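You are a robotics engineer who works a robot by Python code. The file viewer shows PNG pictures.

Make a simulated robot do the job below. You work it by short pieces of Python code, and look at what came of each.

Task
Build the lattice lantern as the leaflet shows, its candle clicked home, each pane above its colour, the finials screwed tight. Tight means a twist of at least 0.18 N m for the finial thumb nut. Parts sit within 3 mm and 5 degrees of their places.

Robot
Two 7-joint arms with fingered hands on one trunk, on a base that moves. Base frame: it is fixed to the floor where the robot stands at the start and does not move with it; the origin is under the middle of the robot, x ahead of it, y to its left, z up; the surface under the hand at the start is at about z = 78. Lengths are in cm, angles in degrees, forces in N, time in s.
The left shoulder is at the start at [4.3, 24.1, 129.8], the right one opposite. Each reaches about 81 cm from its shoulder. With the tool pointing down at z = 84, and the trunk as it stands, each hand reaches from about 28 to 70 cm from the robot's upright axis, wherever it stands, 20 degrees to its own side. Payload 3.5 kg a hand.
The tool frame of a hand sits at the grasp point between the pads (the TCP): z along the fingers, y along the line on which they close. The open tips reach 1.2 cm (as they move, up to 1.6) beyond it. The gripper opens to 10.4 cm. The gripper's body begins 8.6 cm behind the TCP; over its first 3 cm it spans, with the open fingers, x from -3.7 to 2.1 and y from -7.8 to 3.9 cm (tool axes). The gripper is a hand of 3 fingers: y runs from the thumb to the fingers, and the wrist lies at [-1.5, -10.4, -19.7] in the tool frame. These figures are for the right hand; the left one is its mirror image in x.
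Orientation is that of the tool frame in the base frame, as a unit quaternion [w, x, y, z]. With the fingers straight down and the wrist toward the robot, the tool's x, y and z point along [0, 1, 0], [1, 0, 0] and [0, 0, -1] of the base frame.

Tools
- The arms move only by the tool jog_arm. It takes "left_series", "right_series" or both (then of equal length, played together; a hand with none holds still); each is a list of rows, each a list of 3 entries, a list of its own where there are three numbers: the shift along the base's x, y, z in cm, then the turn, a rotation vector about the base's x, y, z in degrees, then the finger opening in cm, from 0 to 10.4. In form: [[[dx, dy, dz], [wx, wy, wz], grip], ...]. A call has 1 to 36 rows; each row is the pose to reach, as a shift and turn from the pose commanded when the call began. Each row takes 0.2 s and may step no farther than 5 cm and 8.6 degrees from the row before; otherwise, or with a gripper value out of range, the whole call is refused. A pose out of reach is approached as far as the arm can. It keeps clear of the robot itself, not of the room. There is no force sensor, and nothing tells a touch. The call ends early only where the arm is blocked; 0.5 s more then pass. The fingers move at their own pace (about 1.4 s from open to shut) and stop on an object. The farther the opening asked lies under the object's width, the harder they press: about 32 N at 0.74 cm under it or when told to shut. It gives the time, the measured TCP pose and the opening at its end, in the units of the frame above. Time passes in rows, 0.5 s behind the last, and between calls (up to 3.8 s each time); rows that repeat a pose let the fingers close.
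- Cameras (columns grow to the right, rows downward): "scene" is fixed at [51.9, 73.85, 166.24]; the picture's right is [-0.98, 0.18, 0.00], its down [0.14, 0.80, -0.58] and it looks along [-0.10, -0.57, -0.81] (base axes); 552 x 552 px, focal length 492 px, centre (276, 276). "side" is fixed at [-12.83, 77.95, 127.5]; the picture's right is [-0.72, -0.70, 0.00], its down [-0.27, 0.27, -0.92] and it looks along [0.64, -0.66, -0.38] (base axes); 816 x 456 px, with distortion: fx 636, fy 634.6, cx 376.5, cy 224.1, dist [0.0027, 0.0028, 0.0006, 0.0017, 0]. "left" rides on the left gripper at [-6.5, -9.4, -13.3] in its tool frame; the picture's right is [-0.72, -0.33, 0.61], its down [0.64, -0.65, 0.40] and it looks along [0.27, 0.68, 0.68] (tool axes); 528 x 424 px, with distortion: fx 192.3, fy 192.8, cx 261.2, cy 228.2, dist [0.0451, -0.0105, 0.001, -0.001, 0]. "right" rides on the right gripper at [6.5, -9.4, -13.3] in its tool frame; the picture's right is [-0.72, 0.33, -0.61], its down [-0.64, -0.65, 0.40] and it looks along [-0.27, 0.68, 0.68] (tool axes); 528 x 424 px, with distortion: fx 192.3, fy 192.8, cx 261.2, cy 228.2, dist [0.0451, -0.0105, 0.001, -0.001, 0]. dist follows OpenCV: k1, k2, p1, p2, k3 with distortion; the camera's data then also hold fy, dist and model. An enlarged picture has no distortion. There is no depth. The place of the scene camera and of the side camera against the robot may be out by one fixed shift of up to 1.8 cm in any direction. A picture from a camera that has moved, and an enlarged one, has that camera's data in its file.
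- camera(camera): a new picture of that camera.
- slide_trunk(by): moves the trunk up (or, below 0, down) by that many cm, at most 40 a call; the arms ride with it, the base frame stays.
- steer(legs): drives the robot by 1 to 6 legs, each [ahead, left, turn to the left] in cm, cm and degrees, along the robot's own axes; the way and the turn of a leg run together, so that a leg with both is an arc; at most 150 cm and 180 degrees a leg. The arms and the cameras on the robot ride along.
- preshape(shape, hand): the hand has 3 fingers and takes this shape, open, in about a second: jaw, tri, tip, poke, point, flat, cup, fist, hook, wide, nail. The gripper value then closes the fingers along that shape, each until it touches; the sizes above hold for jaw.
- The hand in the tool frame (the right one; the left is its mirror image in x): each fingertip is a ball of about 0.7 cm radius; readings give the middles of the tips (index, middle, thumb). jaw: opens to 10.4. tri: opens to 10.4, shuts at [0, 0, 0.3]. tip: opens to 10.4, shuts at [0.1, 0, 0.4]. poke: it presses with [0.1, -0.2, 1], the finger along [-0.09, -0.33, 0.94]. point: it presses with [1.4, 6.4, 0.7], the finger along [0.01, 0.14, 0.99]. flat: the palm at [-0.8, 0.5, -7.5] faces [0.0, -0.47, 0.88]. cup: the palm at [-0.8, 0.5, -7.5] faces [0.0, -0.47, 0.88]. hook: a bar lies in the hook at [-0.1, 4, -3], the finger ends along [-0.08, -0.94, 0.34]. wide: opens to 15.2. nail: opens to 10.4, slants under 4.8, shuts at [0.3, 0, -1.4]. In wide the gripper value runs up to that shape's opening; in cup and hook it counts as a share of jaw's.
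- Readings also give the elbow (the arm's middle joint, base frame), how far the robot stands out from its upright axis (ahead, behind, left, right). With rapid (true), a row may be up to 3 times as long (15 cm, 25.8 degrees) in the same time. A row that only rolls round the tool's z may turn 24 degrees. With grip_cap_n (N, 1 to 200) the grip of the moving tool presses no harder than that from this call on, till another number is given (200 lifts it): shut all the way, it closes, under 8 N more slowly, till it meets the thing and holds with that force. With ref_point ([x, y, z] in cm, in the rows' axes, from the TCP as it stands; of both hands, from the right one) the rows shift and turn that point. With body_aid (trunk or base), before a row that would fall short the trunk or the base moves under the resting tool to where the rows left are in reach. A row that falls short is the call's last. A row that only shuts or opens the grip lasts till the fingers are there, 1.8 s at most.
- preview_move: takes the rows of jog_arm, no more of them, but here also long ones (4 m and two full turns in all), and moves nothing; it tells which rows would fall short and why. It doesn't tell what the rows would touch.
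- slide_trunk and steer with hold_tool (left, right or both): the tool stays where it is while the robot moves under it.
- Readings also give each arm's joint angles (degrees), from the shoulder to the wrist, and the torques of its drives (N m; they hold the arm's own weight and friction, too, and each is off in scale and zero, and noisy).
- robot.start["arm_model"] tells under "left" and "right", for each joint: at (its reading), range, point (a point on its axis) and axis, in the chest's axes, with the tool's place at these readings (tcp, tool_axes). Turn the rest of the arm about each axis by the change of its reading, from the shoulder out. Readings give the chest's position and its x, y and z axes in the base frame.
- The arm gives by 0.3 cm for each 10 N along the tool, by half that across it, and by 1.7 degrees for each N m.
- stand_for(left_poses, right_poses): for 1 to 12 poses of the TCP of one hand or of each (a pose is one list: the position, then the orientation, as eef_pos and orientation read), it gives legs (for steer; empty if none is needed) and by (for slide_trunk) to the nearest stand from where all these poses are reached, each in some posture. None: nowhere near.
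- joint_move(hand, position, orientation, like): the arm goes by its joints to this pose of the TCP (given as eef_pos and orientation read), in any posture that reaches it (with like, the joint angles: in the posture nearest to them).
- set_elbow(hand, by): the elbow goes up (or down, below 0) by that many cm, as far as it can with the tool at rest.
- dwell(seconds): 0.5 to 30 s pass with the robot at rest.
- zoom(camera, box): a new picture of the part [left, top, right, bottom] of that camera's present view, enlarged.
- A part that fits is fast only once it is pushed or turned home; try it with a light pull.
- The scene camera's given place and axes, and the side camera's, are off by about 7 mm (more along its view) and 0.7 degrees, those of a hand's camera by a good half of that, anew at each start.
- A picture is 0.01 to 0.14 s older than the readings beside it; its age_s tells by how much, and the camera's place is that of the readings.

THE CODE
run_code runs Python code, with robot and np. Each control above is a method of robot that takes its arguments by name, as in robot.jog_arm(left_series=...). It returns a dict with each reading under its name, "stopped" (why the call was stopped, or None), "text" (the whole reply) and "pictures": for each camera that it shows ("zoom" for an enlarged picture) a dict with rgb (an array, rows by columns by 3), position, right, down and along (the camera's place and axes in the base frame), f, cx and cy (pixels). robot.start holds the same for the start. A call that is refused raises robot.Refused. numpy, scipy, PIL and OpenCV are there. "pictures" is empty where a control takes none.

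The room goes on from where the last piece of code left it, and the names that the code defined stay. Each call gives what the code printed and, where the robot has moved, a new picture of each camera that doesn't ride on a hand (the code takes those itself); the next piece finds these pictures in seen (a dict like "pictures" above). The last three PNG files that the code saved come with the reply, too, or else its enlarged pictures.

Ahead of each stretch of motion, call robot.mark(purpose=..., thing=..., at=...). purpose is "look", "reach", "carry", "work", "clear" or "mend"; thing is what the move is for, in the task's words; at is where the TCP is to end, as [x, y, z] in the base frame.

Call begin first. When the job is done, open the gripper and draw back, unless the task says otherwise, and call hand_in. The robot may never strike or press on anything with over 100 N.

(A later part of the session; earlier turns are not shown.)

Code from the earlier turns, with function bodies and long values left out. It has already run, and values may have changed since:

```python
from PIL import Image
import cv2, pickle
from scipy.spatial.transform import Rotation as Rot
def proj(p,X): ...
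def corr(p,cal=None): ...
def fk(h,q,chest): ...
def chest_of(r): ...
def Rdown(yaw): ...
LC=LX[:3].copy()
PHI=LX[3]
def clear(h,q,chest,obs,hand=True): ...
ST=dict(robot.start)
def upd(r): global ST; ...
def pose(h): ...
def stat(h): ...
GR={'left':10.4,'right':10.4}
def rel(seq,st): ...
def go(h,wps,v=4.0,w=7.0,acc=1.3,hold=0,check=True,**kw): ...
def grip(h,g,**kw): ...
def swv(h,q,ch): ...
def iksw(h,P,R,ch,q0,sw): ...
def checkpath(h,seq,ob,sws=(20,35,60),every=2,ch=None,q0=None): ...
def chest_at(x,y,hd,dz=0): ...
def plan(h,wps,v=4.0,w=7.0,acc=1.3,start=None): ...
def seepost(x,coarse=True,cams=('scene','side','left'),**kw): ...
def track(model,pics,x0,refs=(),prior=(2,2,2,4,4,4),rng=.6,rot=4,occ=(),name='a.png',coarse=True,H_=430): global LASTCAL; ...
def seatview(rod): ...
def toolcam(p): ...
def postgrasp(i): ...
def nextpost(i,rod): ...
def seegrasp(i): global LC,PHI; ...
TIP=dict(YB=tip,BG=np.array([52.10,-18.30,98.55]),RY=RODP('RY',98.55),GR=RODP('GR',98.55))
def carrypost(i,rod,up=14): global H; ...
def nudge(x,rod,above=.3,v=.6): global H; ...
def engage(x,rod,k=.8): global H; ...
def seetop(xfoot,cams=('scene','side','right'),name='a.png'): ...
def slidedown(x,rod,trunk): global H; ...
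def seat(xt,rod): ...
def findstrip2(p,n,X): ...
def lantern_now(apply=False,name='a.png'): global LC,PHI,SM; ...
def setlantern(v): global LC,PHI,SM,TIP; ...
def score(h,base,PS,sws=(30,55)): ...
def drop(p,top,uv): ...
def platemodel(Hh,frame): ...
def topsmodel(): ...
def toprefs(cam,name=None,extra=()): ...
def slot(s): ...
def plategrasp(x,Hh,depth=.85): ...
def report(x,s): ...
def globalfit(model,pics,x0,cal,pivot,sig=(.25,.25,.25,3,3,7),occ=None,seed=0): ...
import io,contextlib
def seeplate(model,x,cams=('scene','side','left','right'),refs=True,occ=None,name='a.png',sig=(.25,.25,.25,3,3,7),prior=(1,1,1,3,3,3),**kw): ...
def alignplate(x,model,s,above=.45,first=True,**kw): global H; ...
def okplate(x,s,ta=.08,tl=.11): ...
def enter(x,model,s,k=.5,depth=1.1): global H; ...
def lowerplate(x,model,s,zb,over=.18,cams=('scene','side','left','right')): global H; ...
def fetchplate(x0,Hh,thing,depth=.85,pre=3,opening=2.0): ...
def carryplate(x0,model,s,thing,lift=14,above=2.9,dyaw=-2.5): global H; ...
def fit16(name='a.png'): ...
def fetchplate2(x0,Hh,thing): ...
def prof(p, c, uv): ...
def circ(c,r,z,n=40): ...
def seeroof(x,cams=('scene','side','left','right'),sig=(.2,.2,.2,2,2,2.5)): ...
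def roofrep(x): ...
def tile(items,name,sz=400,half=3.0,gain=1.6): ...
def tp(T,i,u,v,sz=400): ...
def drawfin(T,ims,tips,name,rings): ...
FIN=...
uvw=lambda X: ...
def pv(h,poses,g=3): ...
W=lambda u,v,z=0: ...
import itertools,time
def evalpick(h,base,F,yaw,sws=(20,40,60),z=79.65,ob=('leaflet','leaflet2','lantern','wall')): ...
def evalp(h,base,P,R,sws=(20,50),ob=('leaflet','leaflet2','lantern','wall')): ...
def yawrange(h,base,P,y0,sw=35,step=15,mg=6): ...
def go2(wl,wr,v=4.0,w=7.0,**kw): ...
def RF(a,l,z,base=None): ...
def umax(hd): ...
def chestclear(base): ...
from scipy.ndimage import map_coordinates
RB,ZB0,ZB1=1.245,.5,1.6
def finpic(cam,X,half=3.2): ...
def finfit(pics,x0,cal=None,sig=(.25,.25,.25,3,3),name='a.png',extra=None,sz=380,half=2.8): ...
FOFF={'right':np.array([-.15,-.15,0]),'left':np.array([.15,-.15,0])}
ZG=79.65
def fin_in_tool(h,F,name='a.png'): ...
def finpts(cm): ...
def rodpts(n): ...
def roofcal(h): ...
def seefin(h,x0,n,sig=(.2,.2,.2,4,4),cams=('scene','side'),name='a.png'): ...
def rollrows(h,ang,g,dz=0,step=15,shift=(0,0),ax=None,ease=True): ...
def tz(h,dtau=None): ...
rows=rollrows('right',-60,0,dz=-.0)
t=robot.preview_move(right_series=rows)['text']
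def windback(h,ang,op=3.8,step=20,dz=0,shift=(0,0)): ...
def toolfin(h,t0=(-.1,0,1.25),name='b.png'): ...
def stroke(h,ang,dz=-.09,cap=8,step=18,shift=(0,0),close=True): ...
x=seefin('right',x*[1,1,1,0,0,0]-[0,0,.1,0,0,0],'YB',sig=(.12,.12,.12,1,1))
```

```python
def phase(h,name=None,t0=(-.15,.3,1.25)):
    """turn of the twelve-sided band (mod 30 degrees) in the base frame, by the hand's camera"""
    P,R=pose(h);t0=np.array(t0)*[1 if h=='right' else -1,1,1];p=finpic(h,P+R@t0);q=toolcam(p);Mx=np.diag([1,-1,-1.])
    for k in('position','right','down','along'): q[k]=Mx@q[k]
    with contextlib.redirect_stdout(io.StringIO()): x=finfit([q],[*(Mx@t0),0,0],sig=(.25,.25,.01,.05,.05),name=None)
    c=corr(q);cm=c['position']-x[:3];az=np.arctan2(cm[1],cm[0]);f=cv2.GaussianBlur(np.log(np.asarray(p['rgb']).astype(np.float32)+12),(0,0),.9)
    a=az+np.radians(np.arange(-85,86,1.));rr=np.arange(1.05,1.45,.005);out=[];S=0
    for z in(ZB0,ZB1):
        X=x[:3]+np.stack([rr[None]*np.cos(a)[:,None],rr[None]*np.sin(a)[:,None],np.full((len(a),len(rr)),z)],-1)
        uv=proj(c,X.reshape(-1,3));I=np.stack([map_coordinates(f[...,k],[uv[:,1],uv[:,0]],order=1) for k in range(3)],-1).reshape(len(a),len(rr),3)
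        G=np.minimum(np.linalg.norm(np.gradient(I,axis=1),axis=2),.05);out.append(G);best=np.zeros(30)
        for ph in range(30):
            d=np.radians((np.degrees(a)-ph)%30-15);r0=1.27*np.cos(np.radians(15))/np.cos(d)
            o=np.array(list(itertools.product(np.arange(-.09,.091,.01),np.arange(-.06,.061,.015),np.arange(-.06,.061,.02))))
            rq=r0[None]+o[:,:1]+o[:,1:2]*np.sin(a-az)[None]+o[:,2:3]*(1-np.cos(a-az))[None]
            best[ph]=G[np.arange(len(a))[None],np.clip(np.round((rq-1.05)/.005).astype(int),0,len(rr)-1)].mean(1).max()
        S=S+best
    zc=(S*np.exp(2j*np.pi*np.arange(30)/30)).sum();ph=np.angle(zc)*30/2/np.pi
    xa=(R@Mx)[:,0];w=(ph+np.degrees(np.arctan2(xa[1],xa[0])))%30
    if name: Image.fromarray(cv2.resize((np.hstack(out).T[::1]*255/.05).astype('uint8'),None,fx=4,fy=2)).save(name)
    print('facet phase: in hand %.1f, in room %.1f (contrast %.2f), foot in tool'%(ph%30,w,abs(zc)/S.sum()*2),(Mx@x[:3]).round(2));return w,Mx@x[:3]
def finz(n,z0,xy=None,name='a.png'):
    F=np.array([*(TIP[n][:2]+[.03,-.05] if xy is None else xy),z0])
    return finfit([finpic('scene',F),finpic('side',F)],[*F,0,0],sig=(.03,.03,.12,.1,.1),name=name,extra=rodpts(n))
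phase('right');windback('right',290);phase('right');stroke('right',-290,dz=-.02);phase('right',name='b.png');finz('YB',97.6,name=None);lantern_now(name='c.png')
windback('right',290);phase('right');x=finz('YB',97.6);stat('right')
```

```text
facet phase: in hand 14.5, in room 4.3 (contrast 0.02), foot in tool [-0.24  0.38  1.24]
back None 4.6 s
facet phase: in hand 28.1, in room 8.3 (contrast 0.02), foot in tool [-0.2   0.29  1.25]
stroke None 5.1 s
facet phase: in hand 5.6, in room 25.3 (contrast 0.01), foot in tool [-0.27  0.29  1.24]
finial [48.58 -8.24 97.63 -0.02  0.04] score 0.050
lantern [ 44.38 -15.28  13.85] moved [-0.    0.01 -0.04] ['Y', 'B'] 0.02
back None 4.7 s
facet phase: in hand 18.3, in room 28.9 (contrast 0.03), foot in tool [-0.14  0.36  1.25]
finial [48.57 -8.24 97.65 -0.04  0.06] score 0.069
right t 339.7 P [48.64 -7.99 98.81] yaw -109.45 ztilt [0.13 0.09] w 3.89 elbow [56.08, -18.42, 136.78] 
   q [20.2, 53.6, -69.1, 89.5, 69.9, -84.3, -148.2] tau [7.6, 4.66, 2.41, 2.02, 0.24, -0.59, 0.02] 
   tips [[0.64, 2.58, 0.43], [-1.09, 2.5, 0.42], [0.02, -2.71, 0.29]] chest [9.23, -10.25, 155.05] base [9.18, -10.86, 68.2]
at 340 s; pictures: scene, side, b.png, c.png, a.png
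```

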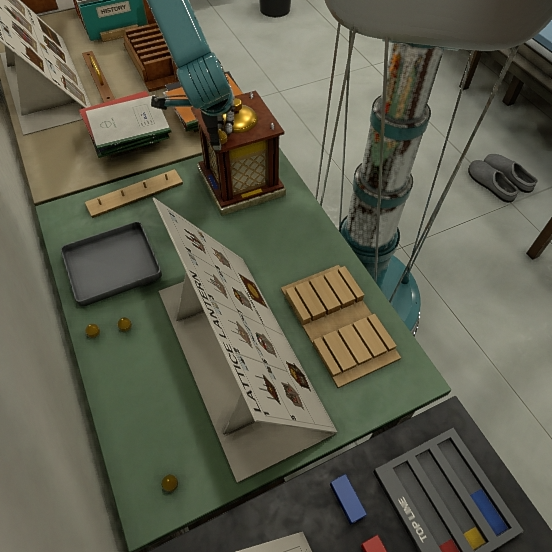

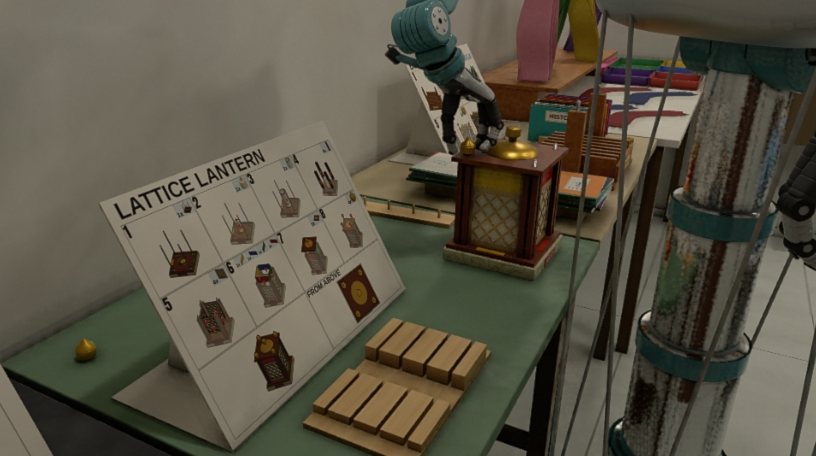

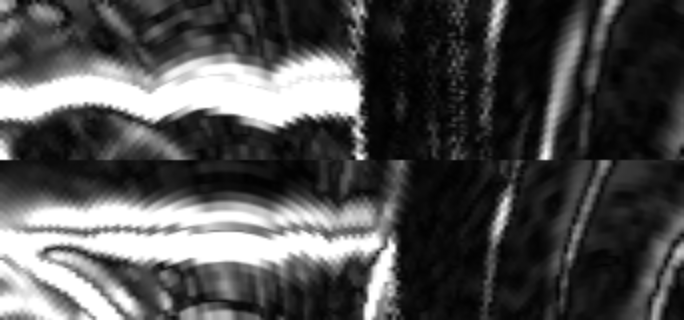

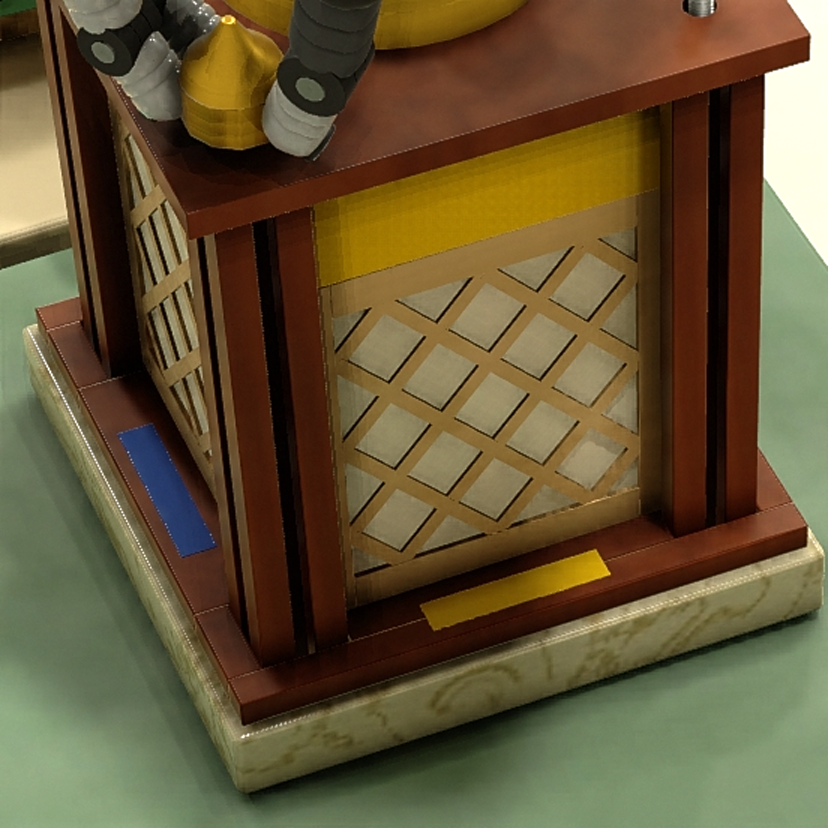

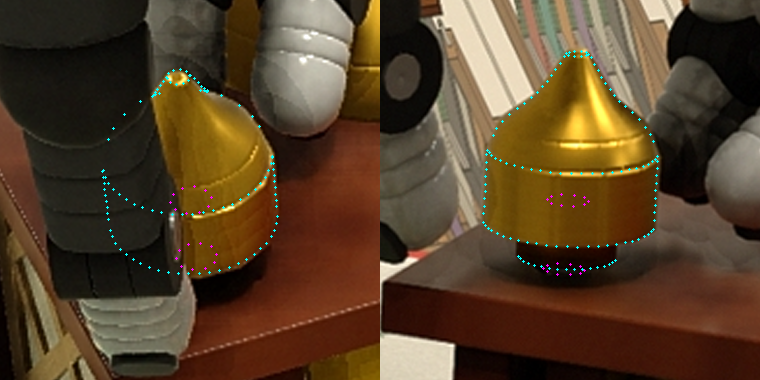

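```python
def phase(h,name=None,t0=(-.2,.3,1.25)):
    """turn of the twelve-sided band (mod 30 degrees) in the base frame, by the hand's camera"""
    P,R=pose(h);sx=1 if h=='right' else -1;t0=np.array(t0)*[sx,1,1];p=finpic(h,P+R@t0);q=toolcam(p);Mx=np.diag([1,-1,-1.])
    for k in('position','right','down','along'): q[k]=Mx@q[k]
    with contextlib.redirect_stdout(io.StringIO()): x=finfit([q],[*(Mx@t0),0,0],sig=(.25,.25,.01,.05,.05),name=None)
    c=corr(q);cm=c['position']-x[:3];az=np.arctan2(cm[1],cm[0]);f=cv2.GaussianBlur(np.log(np.asarray(p['rgb']).astype(np.float32)+12),(0,0),1.0)
    a=az+sx*np.radians(np.arange(-85,25,1.));rr=np.arange(1.05,1.45,.005);out=[];S=0
    o=np.array(list(itertools.product(np.arange(-.12,.121,.01),np.arange(-.09,.091,.015),np.arange(-.1,.101,.025))));am=a-a.mean()
    for z in(ZB0,ZB1):
        X=x[:3]+np.stack([rr[None]*np.cos(a)[:,None],rr[None]*np.sin(a)[:,None],np.full((len(a),len(rr)),z)],-1)
        uv=proj(c,X.reshape(-1,3));I=np.stack([map_coordinates(f[...,k],[uv[:,1],uv[:,0]],order=3) for k in range(3)],-1).reshape(len(a),len(rr),3)
        G=np.linalg.norm(np.gradient(I,axis=1),axis=2);G=(G/(G.max(1,keepdims=True)+.01))**2;out.append(G);best=np.zeros(30)
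        for ph in range(30):
            d=np.radians((np.degrees(a)-ph)%30-15);r0=1.27*np.cos(np.radians(15))/np.cos(d)
            rq=r0[None]+o[:,:1]+o[:,1:2]*np.sin(am)[None]+o[:,2:3]*(1-np.cos(am))[None]
            best[ph]=G[np.arange(len(a))[None],np.clip(np.round((rq-1.05)/.005).astype(int),0,len(rr)-1)].mean(1).max()
        S=S+best
    zc=(S*np.exp(2j*np.pi*np.arange(30)/30)).sum();ph=np.angle(zc)*30/2/np.pi
    xa=(R@Mx)[:,0];w=(ph+np.degrees(np.arctan2(xa[1],xa[0])))%30
    if name: Image.fromarray(cv2.resize((np.hstack(out).T*255).astype('uint8'),None,fx=4,fy=2)).save(name)
    print('facet phase: in hand %.1f, in room %.1f (contrast %.2f), foot in tool'%(ph%30,w,abs(zc)/S.sum()*2),(Mx@x[:3]).round(2));return w,Mx@x[:3]
phase('right');stroke('right',-290,dz=-.05);phase('right',name='b.png');finz('YB',97.55,name=None);lantern_now(name='c.png');stat('right')
windback('right',290);phase('right');x=finz('YB',97.55);stat('right')
```

```text
facet phase: in hand 17.7, in room 28.3 (contrast 0.23), foot in tool [-0.15  0.34  1.25]
stroke None 5.0 s
facet phase: in hand 21.3, in room 11.4 (contrast 0.12), foot in tool [-0.02  0.31  1.25]
finial [48.59 -8.24 97.55 -0.02 -0.  ] score 0.052
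lantern [ 44.38 -15.28  13.86] moved [-0.    0.01 -0.02] ['Y', 'B'] 0.02
right t 344.7 P [48.4  -8.02 98.66] yaw -39.95 ztilt [-0.11 -0.3 ] w 1.74 elbow [32.32, -28.42, 126.74] 
   q [-25.2, 7.7, -4.3, 104.7, 151.9, 95.4, -63.9] tau [2.23, 1.62, 0.67, 4.25, -0.57, -0.54, 0.15] 
   tips [[0.61, 1.66, 0.44], [-1.07, 1.37, 0.38], [-0.02, -1.68, 0.32]] chest [9.08, -10.29, 154.94] base [9.18, -10.86, 68.2]
back None 4.8 s
facet phase: in hand 1.6, in room 11.8 (contrast 0.19), foot in tool [-0.16  0.27  1.25]
finial [48.57 -8.25 97.55 -0.01  0.05] score 0.068
right t 349.5 P [48.68 -7.96 98.8 ] yaw -109.81 ztilt [-0.19  0.27] w 3.77 elbow [56.28, -18.37, 136.38] 
   q [19.6, 53.4, -68.1, 89.1, 69.9, -84.4, -148.6] tau [8.68, 4.58, 2.21, 1.52, 0.11, -0.74, -0.01] 
   tips [[0.67, 2.54, 0.46], [-1.17, 2.59, 0.39], [-0.09, -2.69, 0.4]] chest [9.24, -10.39, 154.99] base [9.18, -10.86, 68.2]
at 349 s; pictures: scene, side, b.png, c.png, a.png
```

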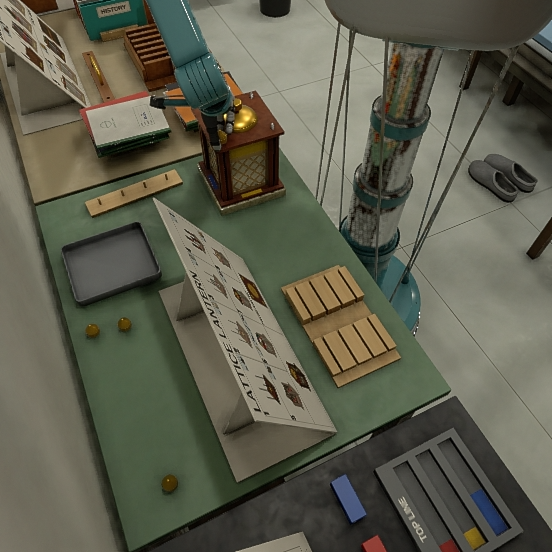

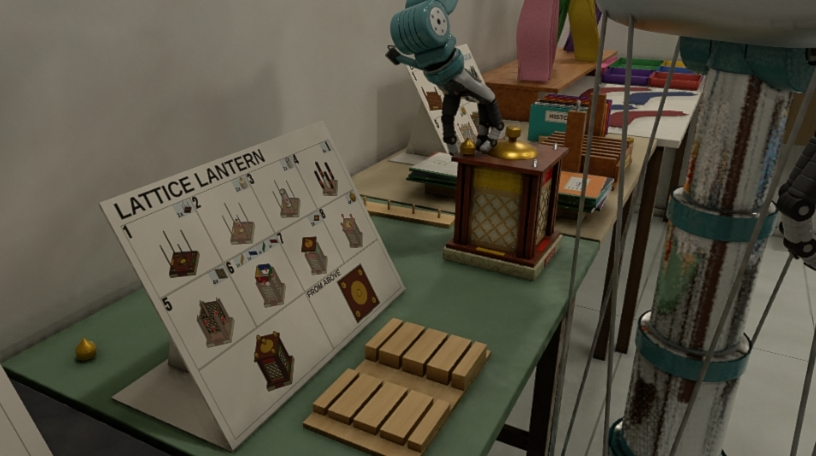

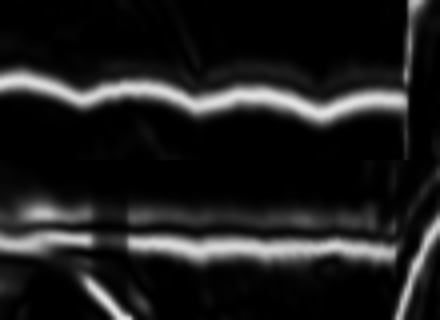

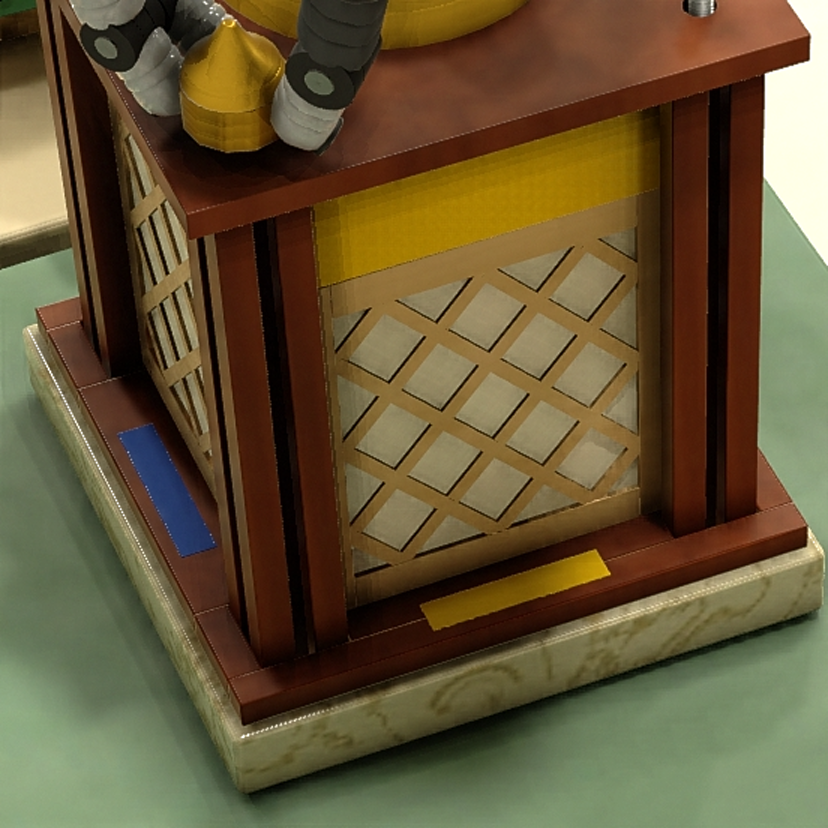

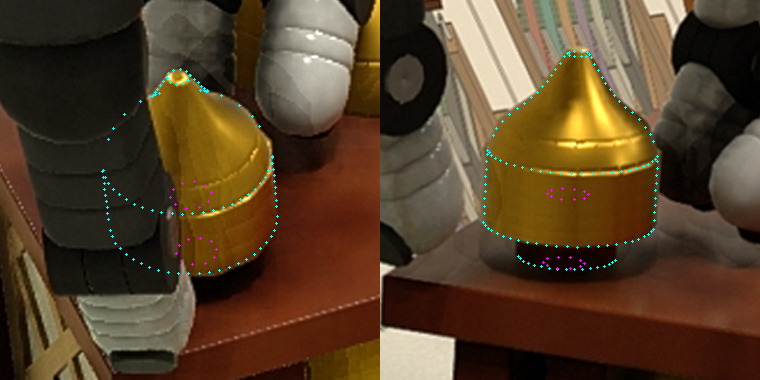

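```python
stroke('right',-290,dz=-.05);phase('right',name='b.png');finz('YB',97.47,name='a.png');lantern_now(name='c.png');stat('right')
```

```text
stroke None 4.8 s
facet phase: in hand 18.3, in room 8.0 (contrast 0.16), foot in tool [-0.    0.29  1.24]
finial [48.6  -8.23 97.47 -0.01  0.04] score 0.053
lantern [ 44.38 -15.28  13.86] moved [-0.    0.01 -0.02] ['Y', 'B'] 0.02
right t 354.3 P [48.47 -8.27 98.62] yaw -40.31 ztilt [-0.52 -0.24] w 1.78 elbow [31.87, -28.32, 126.6] 
   q [-25.1, 7.6, -3.9, 104.6, 152.4, 95.3, -64.2] tau [2.76, 1.65, 1.27, 4.09, -0.52, -0.64, 0.23] 
   tips [[0.61, 1.77, 0.45], [-1.11, 1.41, 0.27], [0.05, -1.69, 0.27]] chest [9.23, -10.21, 154.91] base [9.18, -10.86, 68.2]
at 354 s; pictures: scene, side, b.png, a.png, c.png
```

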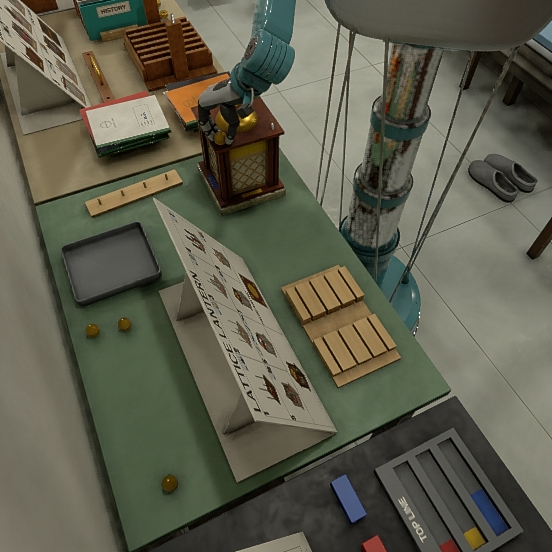

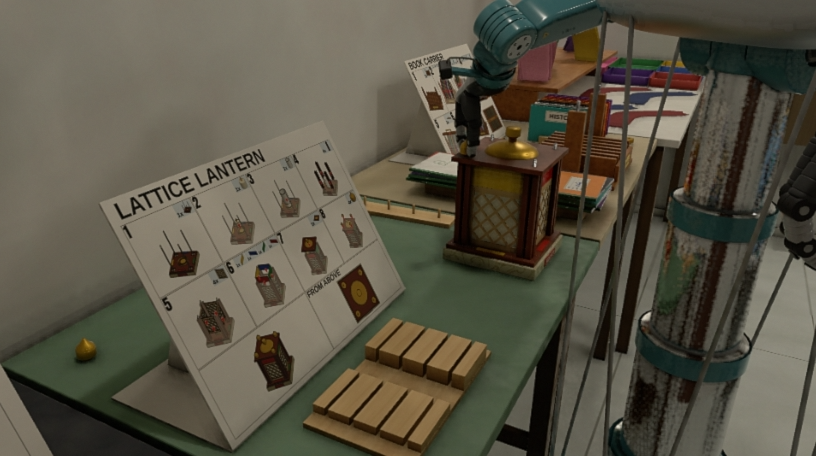

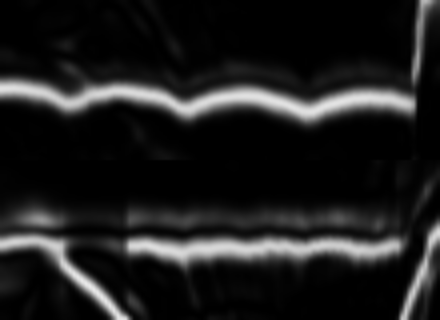

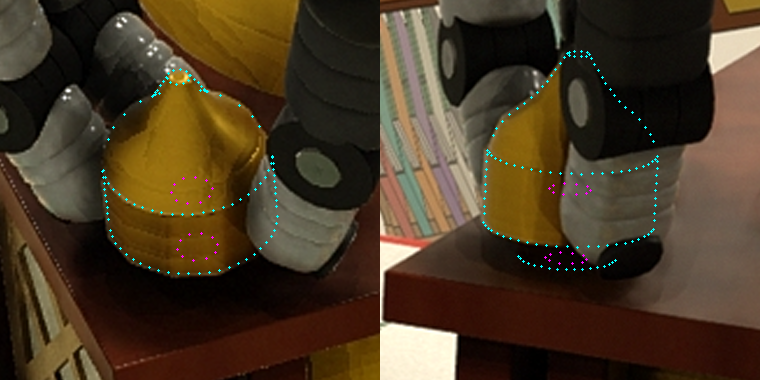

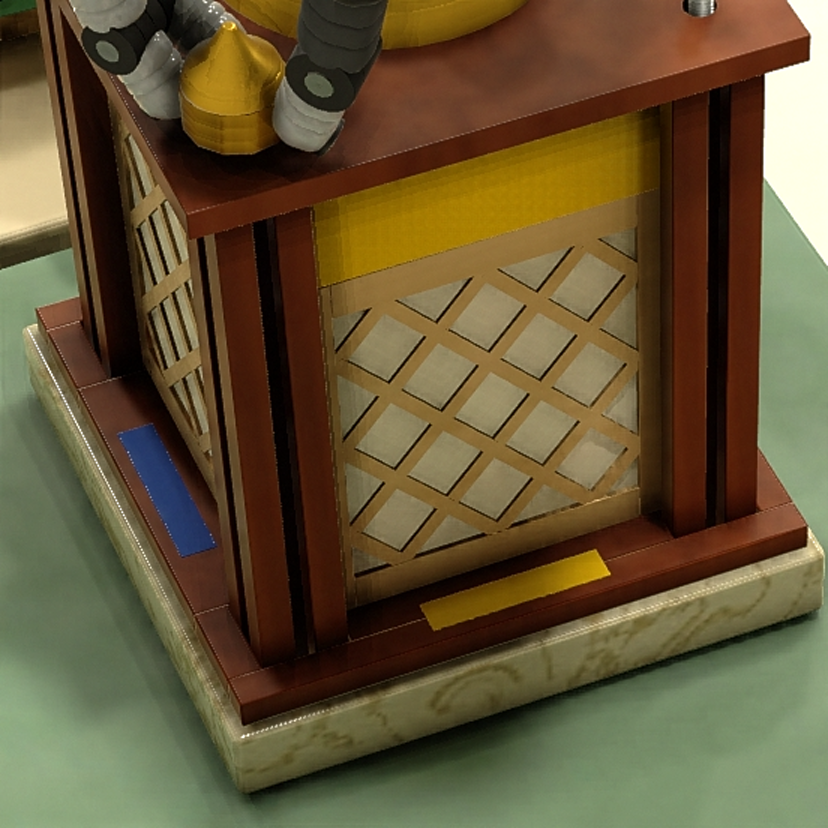

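```python
windback('right',290);phase('right');finz('YB',97.47,name='a.png')
grip('right',0,grip_cap_n=8);phase('right');stat('right');tauA=np.array(ST['right_joint torques'])
stroke('right',-75,dz=-.01,close=False);phase('right',name='b.png');finz('YB',97.45,name='c.png');stat('right')
```

```text
back None 4.9 s
facet phase: in hand 28.0, in room 8.0 (contrast 0.19), foot in tool [-0.13  0.34  1.25]
finial [48.58 -8.25 97.48  0.01  0.02] score 0.068
facet phase: in hand 27.8, in room 8.2 (contrast 0.19), foot in tool [-0.03  0.31  1.25]
right t 360.5 P [48.51 -7.91 98.73] yaw -109.70 ztilt [-0.23  0.04] w 2.09 elbow [56.42, -18.51, 136.9] 
   q [20.5, 53.6, -69.2, 89.3, 70.4, -84.1, -148.3] tau [9.35, 4.68, 2.53, 1.61, 0.03, -0.45, 0.01] 
   tips [[0.53, 1.88, 0.42], [-1.11, 1.56, 0.44], [0.04, -1.73, 0.31]] chest [9.25, -10.25, 154.89] base [9.18, -10.86, 68.2]
stroke None 1.7 s
facet phase: in hand 4.8, in room 29.4 (contrast 0.22), foot in tool [-0.12  0.32  1.25]
finial [48.58 -8.22 97.46 -0.02  0.07] score 0.058
right t 362.2 P [48.59 -8.11 98.72] yaw 174.65 ztilt [ 0.32 -0.18] w 1.98 elbow [57.43, -25.71, 139.59] 
   q [-1.2, 63.9, -49.2, 86.1, 105.4, -51.2, -118.2] tau [4.37, 5.58, 1.97, 2.16, 0.58, -0.22, 0.05] 
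   tips [[0.65, 1.82, 0.35], [-1.11, 1.51, 0.31], [0.02, -1.77, 0.31]] chest [9.28, -10.22, 154.89] base [9.18, -10.86, 68.2]
at 362 s; pictures: scene, side, a.png, b.png, c.png
```

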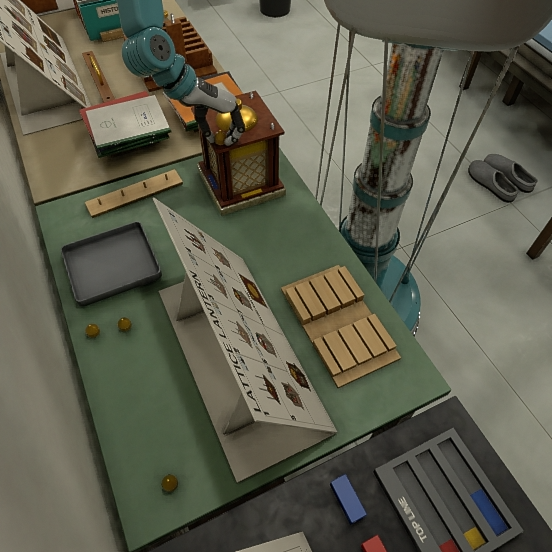

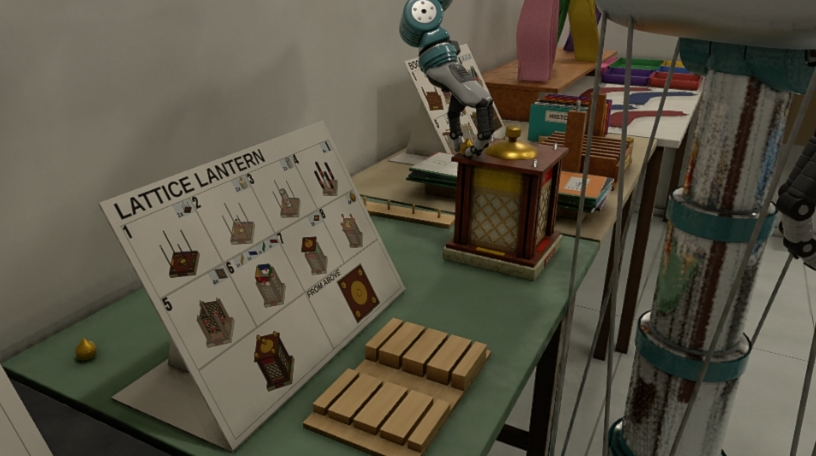

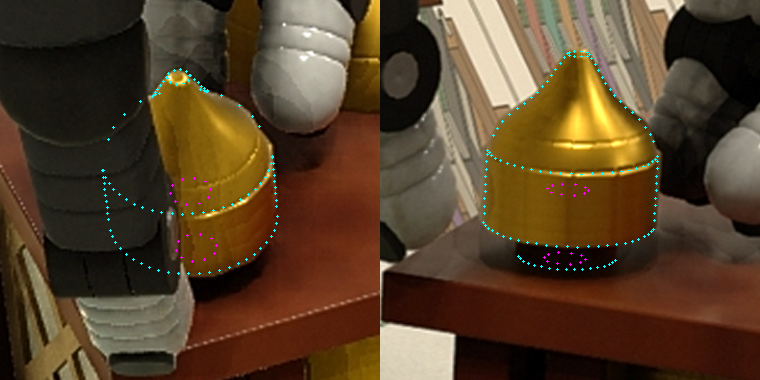

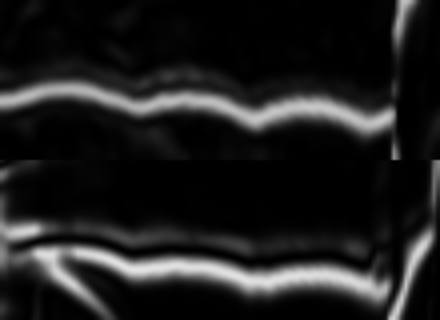

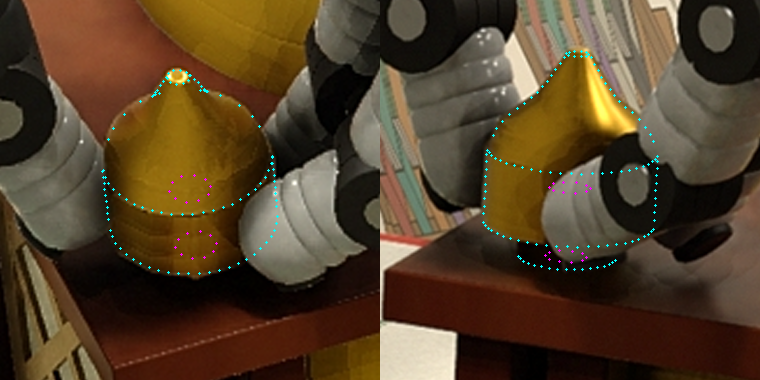

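```python
w0,_=phase('right')
for k in range(3):
    y0=ST['right_orientation'];R0=pose('right')[1]
    stroke('right',-50,dz=-.01,cap=15,close=(k==0),step=14);w1,t=phase('right');da=Rot.from_matrix(pose('right')[1]@R0.T).as_rotvec(degrees=True)[2]
    lag=(w1-w0-da)%30;print('hand turned %.1f, finial in room %.1f mod 30, lag %.1f'%(da,(w1-w0+15)%30-15,lag));w0=w1
    xz=finz('YB',97.44,name='a.png');v=lantern_now(name=None);print(ST['right_joint torques'],ST['right_width'])
    if 7<lag<27 or np.abs(v-[*LC[:2],PHI]).max()>.2: break
stat('right')
```

```text
facet phase: in hand 4.7, in room 29.3 (contrast 0.22), foot in tool [-0.1   0.31  1.25]
stroke None 1.5 s
facet phase: in hand 10.1, in room 14.9 (contrast 0.23), foot in tool [-0.16  0.26  1.25]
hand turned -49.8, finial in room -14.4 mod 30, lag 5.4
finial [48.6  -8.24 97.42 -0.03  0.02] score 0.034
lantern [ 44.38 -15.28  13.87] moved [-0.    0.01 -0.01] ['Y', 'B'] 0.02
[2.65, 5.47, 2.63, 2.87, 0.31, -0.15, 0.05] 1.75
stroke None 1.5 s
facet phase: in hand 24.3, in room 9.5 (contrast 0.19), foot in tool [-0.17  0.3   1.25]
hand turned -49.6, finial in room -5.4 mod 30, lag 14.3
finial [48.59 -8.25 97.41 -0.04  0.07] score 0.042
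lantern [ 44.37 -15.28  13.87] moved [-0.    0.01 -0.01] ['Y', 'B'] 0.02
[0.81, 3.93, 2.28, 4.79, -0.24, -0.83, 0.4] 1.73
right t 365.2 P [48.63 -8.23 98.65] yaw 75.18 ztilt [ 0.14 -0.71] w 1.73 elbow [52.37, -35.07, 140.4] 
   q [-41.1, 57.7, -25.5, 106.0, 145.6, 23.2, -94.3] tau [0.81, 3.93, 2.28, 4.79, -0.24, -0.83, 0.4] 
   tips [[0.63, 1.6, 0.33], [-1.11, 1.51, 0.31], [-0.32, -1.62, 0.21]] chest [9.23, -10.35, 154.95] base [9.18, -10.86, 68.2]
at 365 s; pictures: scene, side, a.png
```

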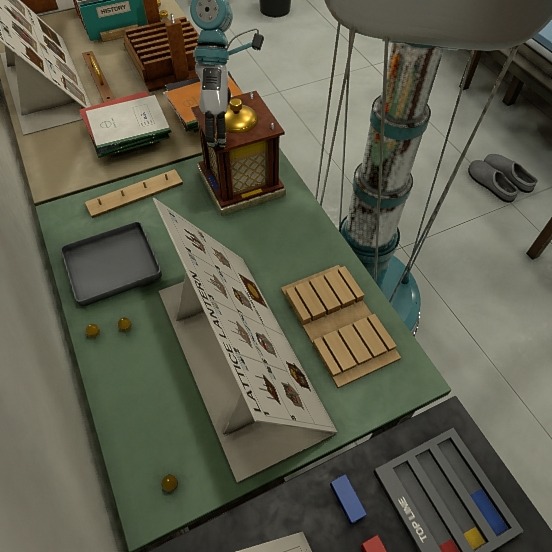

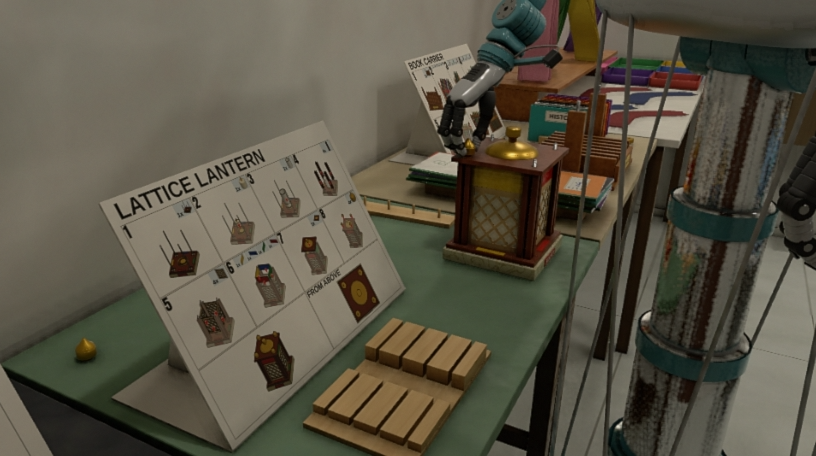

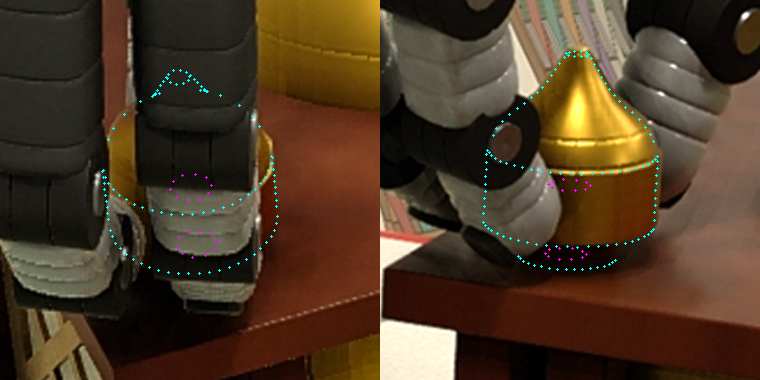

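```python
def tighten(h,ang,cap,n,close=True):
    w0,_=phase(h);R0=pose(h)[1]
    stroke(h,ang,dz=0,cap=cap,close=close,step=8);w1,t=phase(h);da=Rot.from_matrix(pose(h)[1]@R0.T).as_rotvec(degrees=True)[2]
    print('hand turned %.1f, finial in room %.1f mod 30'%(da,(w1-w0+25)%30-25));print(ST[h+'_joint torques'],ST[h+'_width'],ST[h+'_fingertips'])
    return lantern_now(name=None)
tighten('right',-20,22,'YB');finz('YB',97.41);tauL=np.array(ST['right_joint torques']);stat('right')
```

```text
facet phase: in hand 24.5, in room 9.7 (contrast 0.19), foot in tool [-0.16  0.29  1.25]
stroke None 1.4 s
facet phase: in hand 26.0, in room 21.4 (contrast 0.17), foot in tool [-0.06  0.34  1.25]
hand turned -19.9, finial in room -18.3 mod 30
[-0.11, 2.91, 1.9, 4.97, -0.37, -0.96, 0.5] 1.72 [[0.69, 1.59, 0.28], [-1.11, 1.51, 0.31], [-0.26, -1.48, 0.18]]
lantern [ 44.38 -15.28  13.88] moved [-0.    0.01 -0.  ] ['Y', 'B'] 0.02
finial [48.57 -8.23 97.45  0.02 -0.02] score 0.050
right t 366.6 P [48.53 -8.28 98.62] yaw 55.31 ztilt [-0.28 -0.51] w 1.72 elbow [49.04, -36.28, 138.37] 
   q [-42.2, 50.6, -23.2, 109.1, 149.0, 37.6, -89.2] tau [-0.11, 2.91, 1.9, 4.97, -0.37, -0.96, 0.5] 
   tips [[0.69, 1.59, 0.28], [-1.11, 1.51, 0.31], [-0.26, -1.48, 0.18]] chest [9.24, -10.38, 154.95] base [9.18, -10.86, 68.2]
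at 367 s; pictures: scene, side, a.png
```

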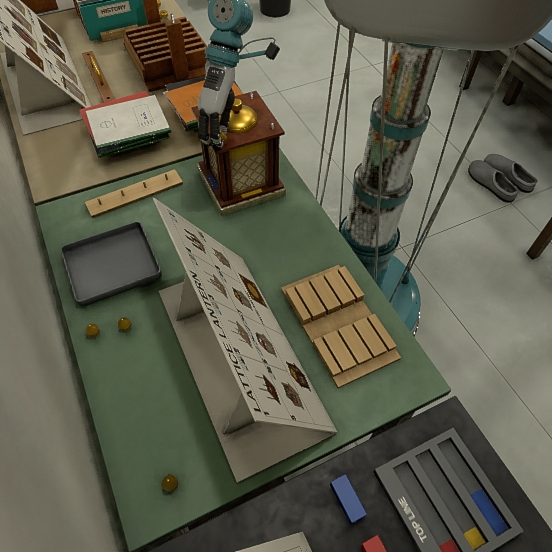

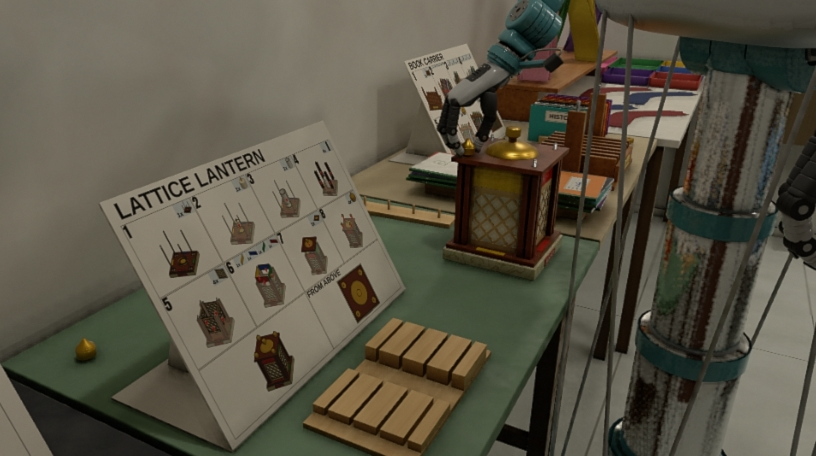

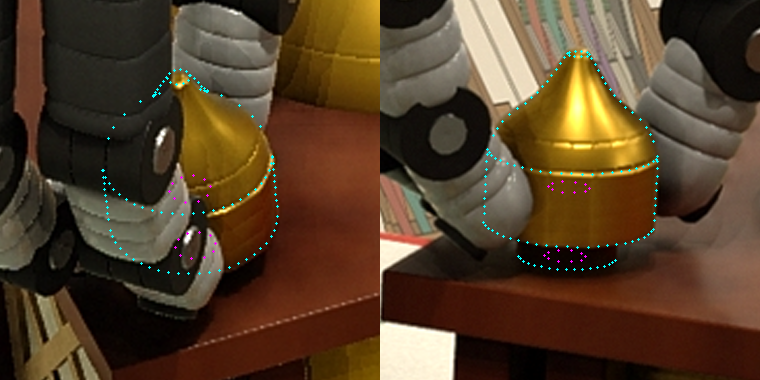

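```python
tighten('right',-20,22,'YB',close=False);tauL=np.array(ST['right_joint torques']);stat('right');P1,R1=pose('right')
robot.mark(purpose='clear',thing='finial',at=(P1+[0,0,6]).tolist())
grip('right',3.8);stat('right');tauU=np.array(ST['right_joint torques']);print('load',tauL-tauU,'wrench on tool',tz('right',tauL-tauU));phase('right');finz('YB',97.42);lantern_now(name=None)
p,R,pts,axs=fk('right',ST['right_joint angles'],chest_of(ST));print(np.c_[np.cross(axs,(p-pts)/100),axs].round(3))
```

```text
facet phase: in hand 26.0, in room 21.3 (contrast 0.17), foot in tool [-0.06  0.34  1.25]
stroke None 1.3 s
facet phase: in hand 6.4, in room 11.9 (contrast 0.19), foot in tool [0.1  0.35 1.25]
hand turned -19.8, finial in room -9.5 mod 30
[2.68, 2.56, 2.03, 5.24, -0.65, -1.51, 0.67] 1.56 [[0.81, 1.7, 0.36], [-1.17, 1.28, 0.31], [-0.16, -1.49, 0.22]]
lantern [ 44.38 -15.28  13.88] moved [-0.    0.01 -0.01] ['Y', 'B'] 0.02
right t 367.9 P [48.66 -8.43 98.67] yaw 35.49 ztilt [-0.21 -0.41] w 1.56 elbow [45.14, -36.79, 135.85] 
   q [-41.6, 41.1, -20.1, 110.7, 151.0, 51.2, -85.6] tau [2.68, 2.56, 2.03, 5.24, -0.65, -1.51, 0.67] 
   tips [[0.81, 1.7, 0.36], [-1.17, 1.28, 0.31], [-0.16, -1.49, 0.22]] chest [9.24, -10.4, 155.14] base [9.18, -10.86, 68.2]
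right t 369.1 P [48.53 -7.95 98.68] yaw 35.08 ztilt [-0.21 -0.15] w 3.93 elbow [44.97, -36.53, 135.5] 
   q [-40.9, 40.7, -20.2, 110.8, 151.3, 51.6, -85.8] tau [-2.1, 3.44, 1.45, 3.0, -0.39, -0.08, -0.02] 
   tips [[0.73, 2.62, 0.4], [-1.09, 2.6, 0.31], [0.04, -2.81, 0.29]] chest [9.23, -10.28, 155.11] base [9.18, -10.86, 68.2]
load [ 4.78 -0.88  0.58  2.24 -0.26 -1.43  0.69] wrench on tool [ 0.56 -9.86  4.47 -0.06  0.07  0.44]
facet phase: in hand 7.4, in room 12.5 (contrast 0.19), foot in tool [-0.4  -0.02  1.25]
finial [48.59 -8.26 97.42  0.01  0.01] score 0.077
lantern [ 44.38 -15.28  13.88] moved [-0.    0.01 -0.  ] ['Y', 'B'] 0.02
[[ 0.21  0.52  0.15  0.93 -0.37 -0.  ]
 [ 0.33 -0.05  0.09 -0.28 -0.7   0.66]
 [ 0.45  0.14  0.15  0.42 -0.7  -0.57]
 [-0.2   0.34  0.25  0.91  0.35  0.23]
 [-0.12 -0.08 -0.08 -0.18  0.83 -0.53]
 [ 0.15 -0.17 -0.01 -0.61 -0.52 -0.6 ]
 [-0.01  0.04  0.01  0.49  0.34 -0.8 ]]
at 369 s; pictures: scene, side, a.png
```

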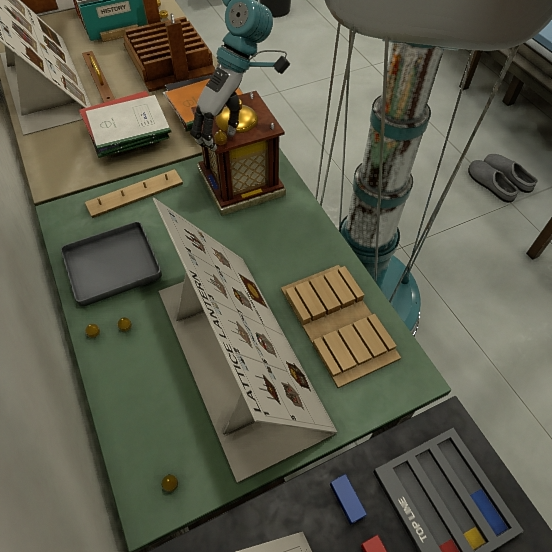

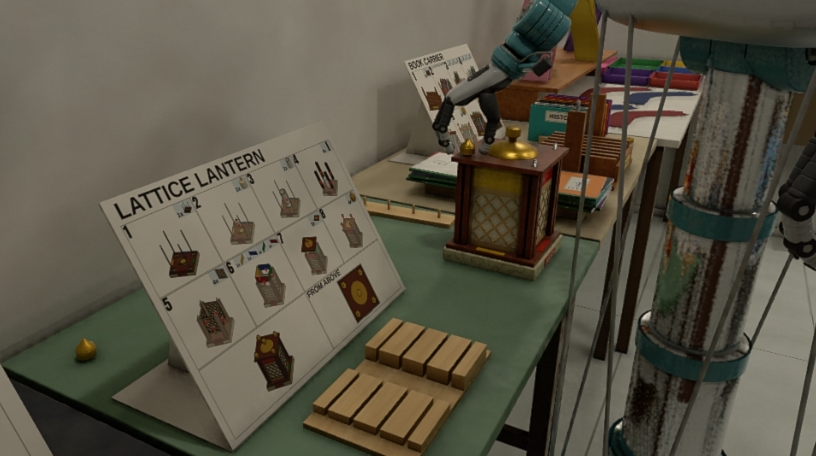

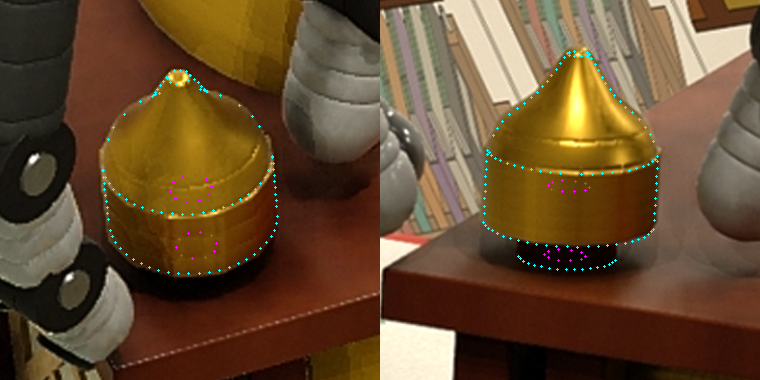

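```python
FIN['f2'][2]=FIN['f1'][2]=78.22
b=ST['robot x, y, heading']
for dz in(-3,-1,1):
    print(dz,chestclear((*b,dz)),[(yaw,evalp('right',(*b,dz),FIN['f2']*[1,1,0]+[0,0,ZG],Rdown(yaw),sws=(30,70),ob=('leaflet','lantern','wall'))) for yaw in(80,92)])
P,R=pose('right');Rg=Rdown(88);Pg=FIN['f2']*[1,1,0]+[0,0,ZG]-Rg@FOFF['right']
WP=[dict(P=P+[0,0,6.5],r=2.5),dict(P=[67,0,110],R=Rdown(70),r=9),dict(P=[Pg[0],Pg[1]-1,112],R=Rg)]
seq,st=plan('right',WP,4,7,1.3);checkpath('right',seq,['lantern','leaflet','wall'],sws=(30,70,110),every=1)
print(robot.preview_move(right_series=rel(seq,st))['text'])
```

```text
-3 6.2 [(80, [(0.5, 'lantern', 52, 54), (4.5, 'leaflet', 52, 54)]), (92, [(2.8, 'lantern', 42, 44), (6.7, 'leaflet', 42, 44)])]
-1 6.2 [(80, [(2.3, 'lantern', 45, 47), (4.5, 'leaflet', 45, 47)]), (92, [(5.0, 'leaflet', 32, 34), (5.9, 'leaflet', 32, 34)])]
1 6.2 [(80, [(4.3, 'leaflet', 35, 37), (4.5, 'leaflet', 35, 37)]), (92, None)]
30 4/2 6/0 9/0 10/0! 12/0! 15/0! 15/0! 15/0! 14/0! 14/0 13/57 11/50 10/51 10/52 9/50
70 4/6 6/4 9/0 10/0! 12/0! 15/0! 15/0! 15/0! 14/0! 14/0 13/68 11/66 10/58 10/53 9/50
110 4/12 6/11 9/7 10/1 12/0! 15/0! 15/0! 15/0! 14/0! 14/0 13/66 11/53 10/43 10/38 9/37
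every row is in reach
right fingertips at the last pose, as now bent (base frame): [[71.9, 22.7, 111.6], [73.7, 22.6, 111.7], [72.4, 17.2, 111.7]]
at 369 s; pictures: scene, side
```

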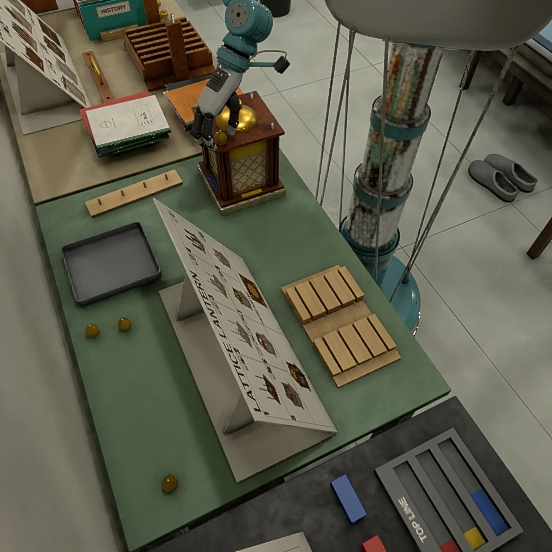

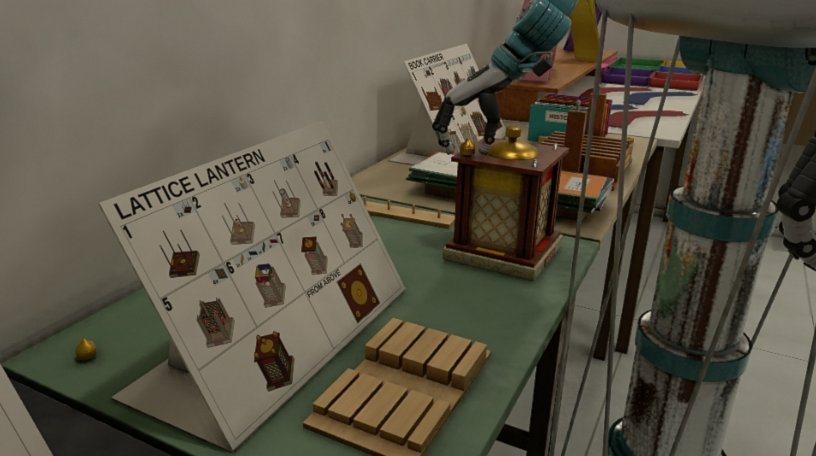

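```python
robot.mark(purpose='reach',thing='finial',at=Pg.tolist())
go('right',[dict(P=P+[0,0,6.5],r=2.5),dict(P=[67,0,109],R=Rdown(70),r=9),dict(P=[Pg[0],Pg[1]-.5,109.5],R=Rg)]);stat('right')
def ridecheck(h,by,ob=('lantern','leaflet','leaflet2','wall')):
    q=np.array(ST[h+'_joint angles']);ch=chest_of(ST);sw=swv(h,q,ch);P,R=pose(h);b=ST['robot x, y, heading'];dz=ch[0][2]-129.95;print('swivel %.0f dz %.1f'%(sw,dz))
    for d in np.linspace(0,by,6):
        c=chest_at(*b,dz+d);q,e=iksw(h,P+[0,0,d],R,c,q,sw);print(' %.0f'%d,clear(h,q,c,ob),'e%.1f'%e,'elbow %.0f'%q[3],chestclear((*b,dz+d)))
ridecheck('right',-26);print('left hand',uvw(pose('left')[0]))
TB,ib=tile([('scene',FIN['f2']),('right',FIN['f2'])],'b.png')
```

```text
rows 15 err [-0.16  0.07 -0.1 ] [-0.   -0.23 -0.18]
right t 373.9 P [ 72.46  20.58 109.4 ] yaw 87.82 ztilt [ 0.23 -0.  ] w 3.94 elbow [59.31, -8.19, 144.94] 
   q [62.8, 51.4, -102.3, 45.0, 142.3, -26.0, -59.8] tau [15.81, 2.64, 3.08, -1.52, 0.29, 0.21, -0.08] 
   tips [[0.73, 2.62, 0.4], [-1.09, 2.6, 0.31], [0.08, -2.65, 0.36]] chest [9.21, -10.29, 155.08] base [9.18, -10.86, 68.2]
swivel -117 dz 25.1
 0 {'lantern': 32.0, 'leaflet': 13.7, 'leaflet2': 50.4, 'wall': 9.3} e0.0 elbow 42 21.4
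 -5 {'lantern': 28.3, 'leaflet': 10.7, 'leaflet2': 49.2, 'wall': 9.3} e0.0 elbow 42 17.2
 -10 {'lantern': 25.0, 'leaflet': 7.2, 'leaflet2': 48.4, 'wall': 9.3} e0.0 elbow 42 13.5
 -16 {'lantern': 22.3, 'leaflet': 2.9, 'leaflet2': 48.1, 'wall': 9.3} e0.0 elbow 46 9.7
 -21 {'lantern': 20.6, 'leaflet': 2.2, 'leaflet2': 48.4, 'wall': 9.3} e0.0 elbow 50 7.0
 -26 {'lantern': 17.1, 'leaflet': 4.5, 'leaflet2': 49.2, 'wall': 9.3} e0.0 elbow 54 6.2
left hand [ -1.4  25.7 109.1]
at 374 s; pictures: scene, side, b.png
```

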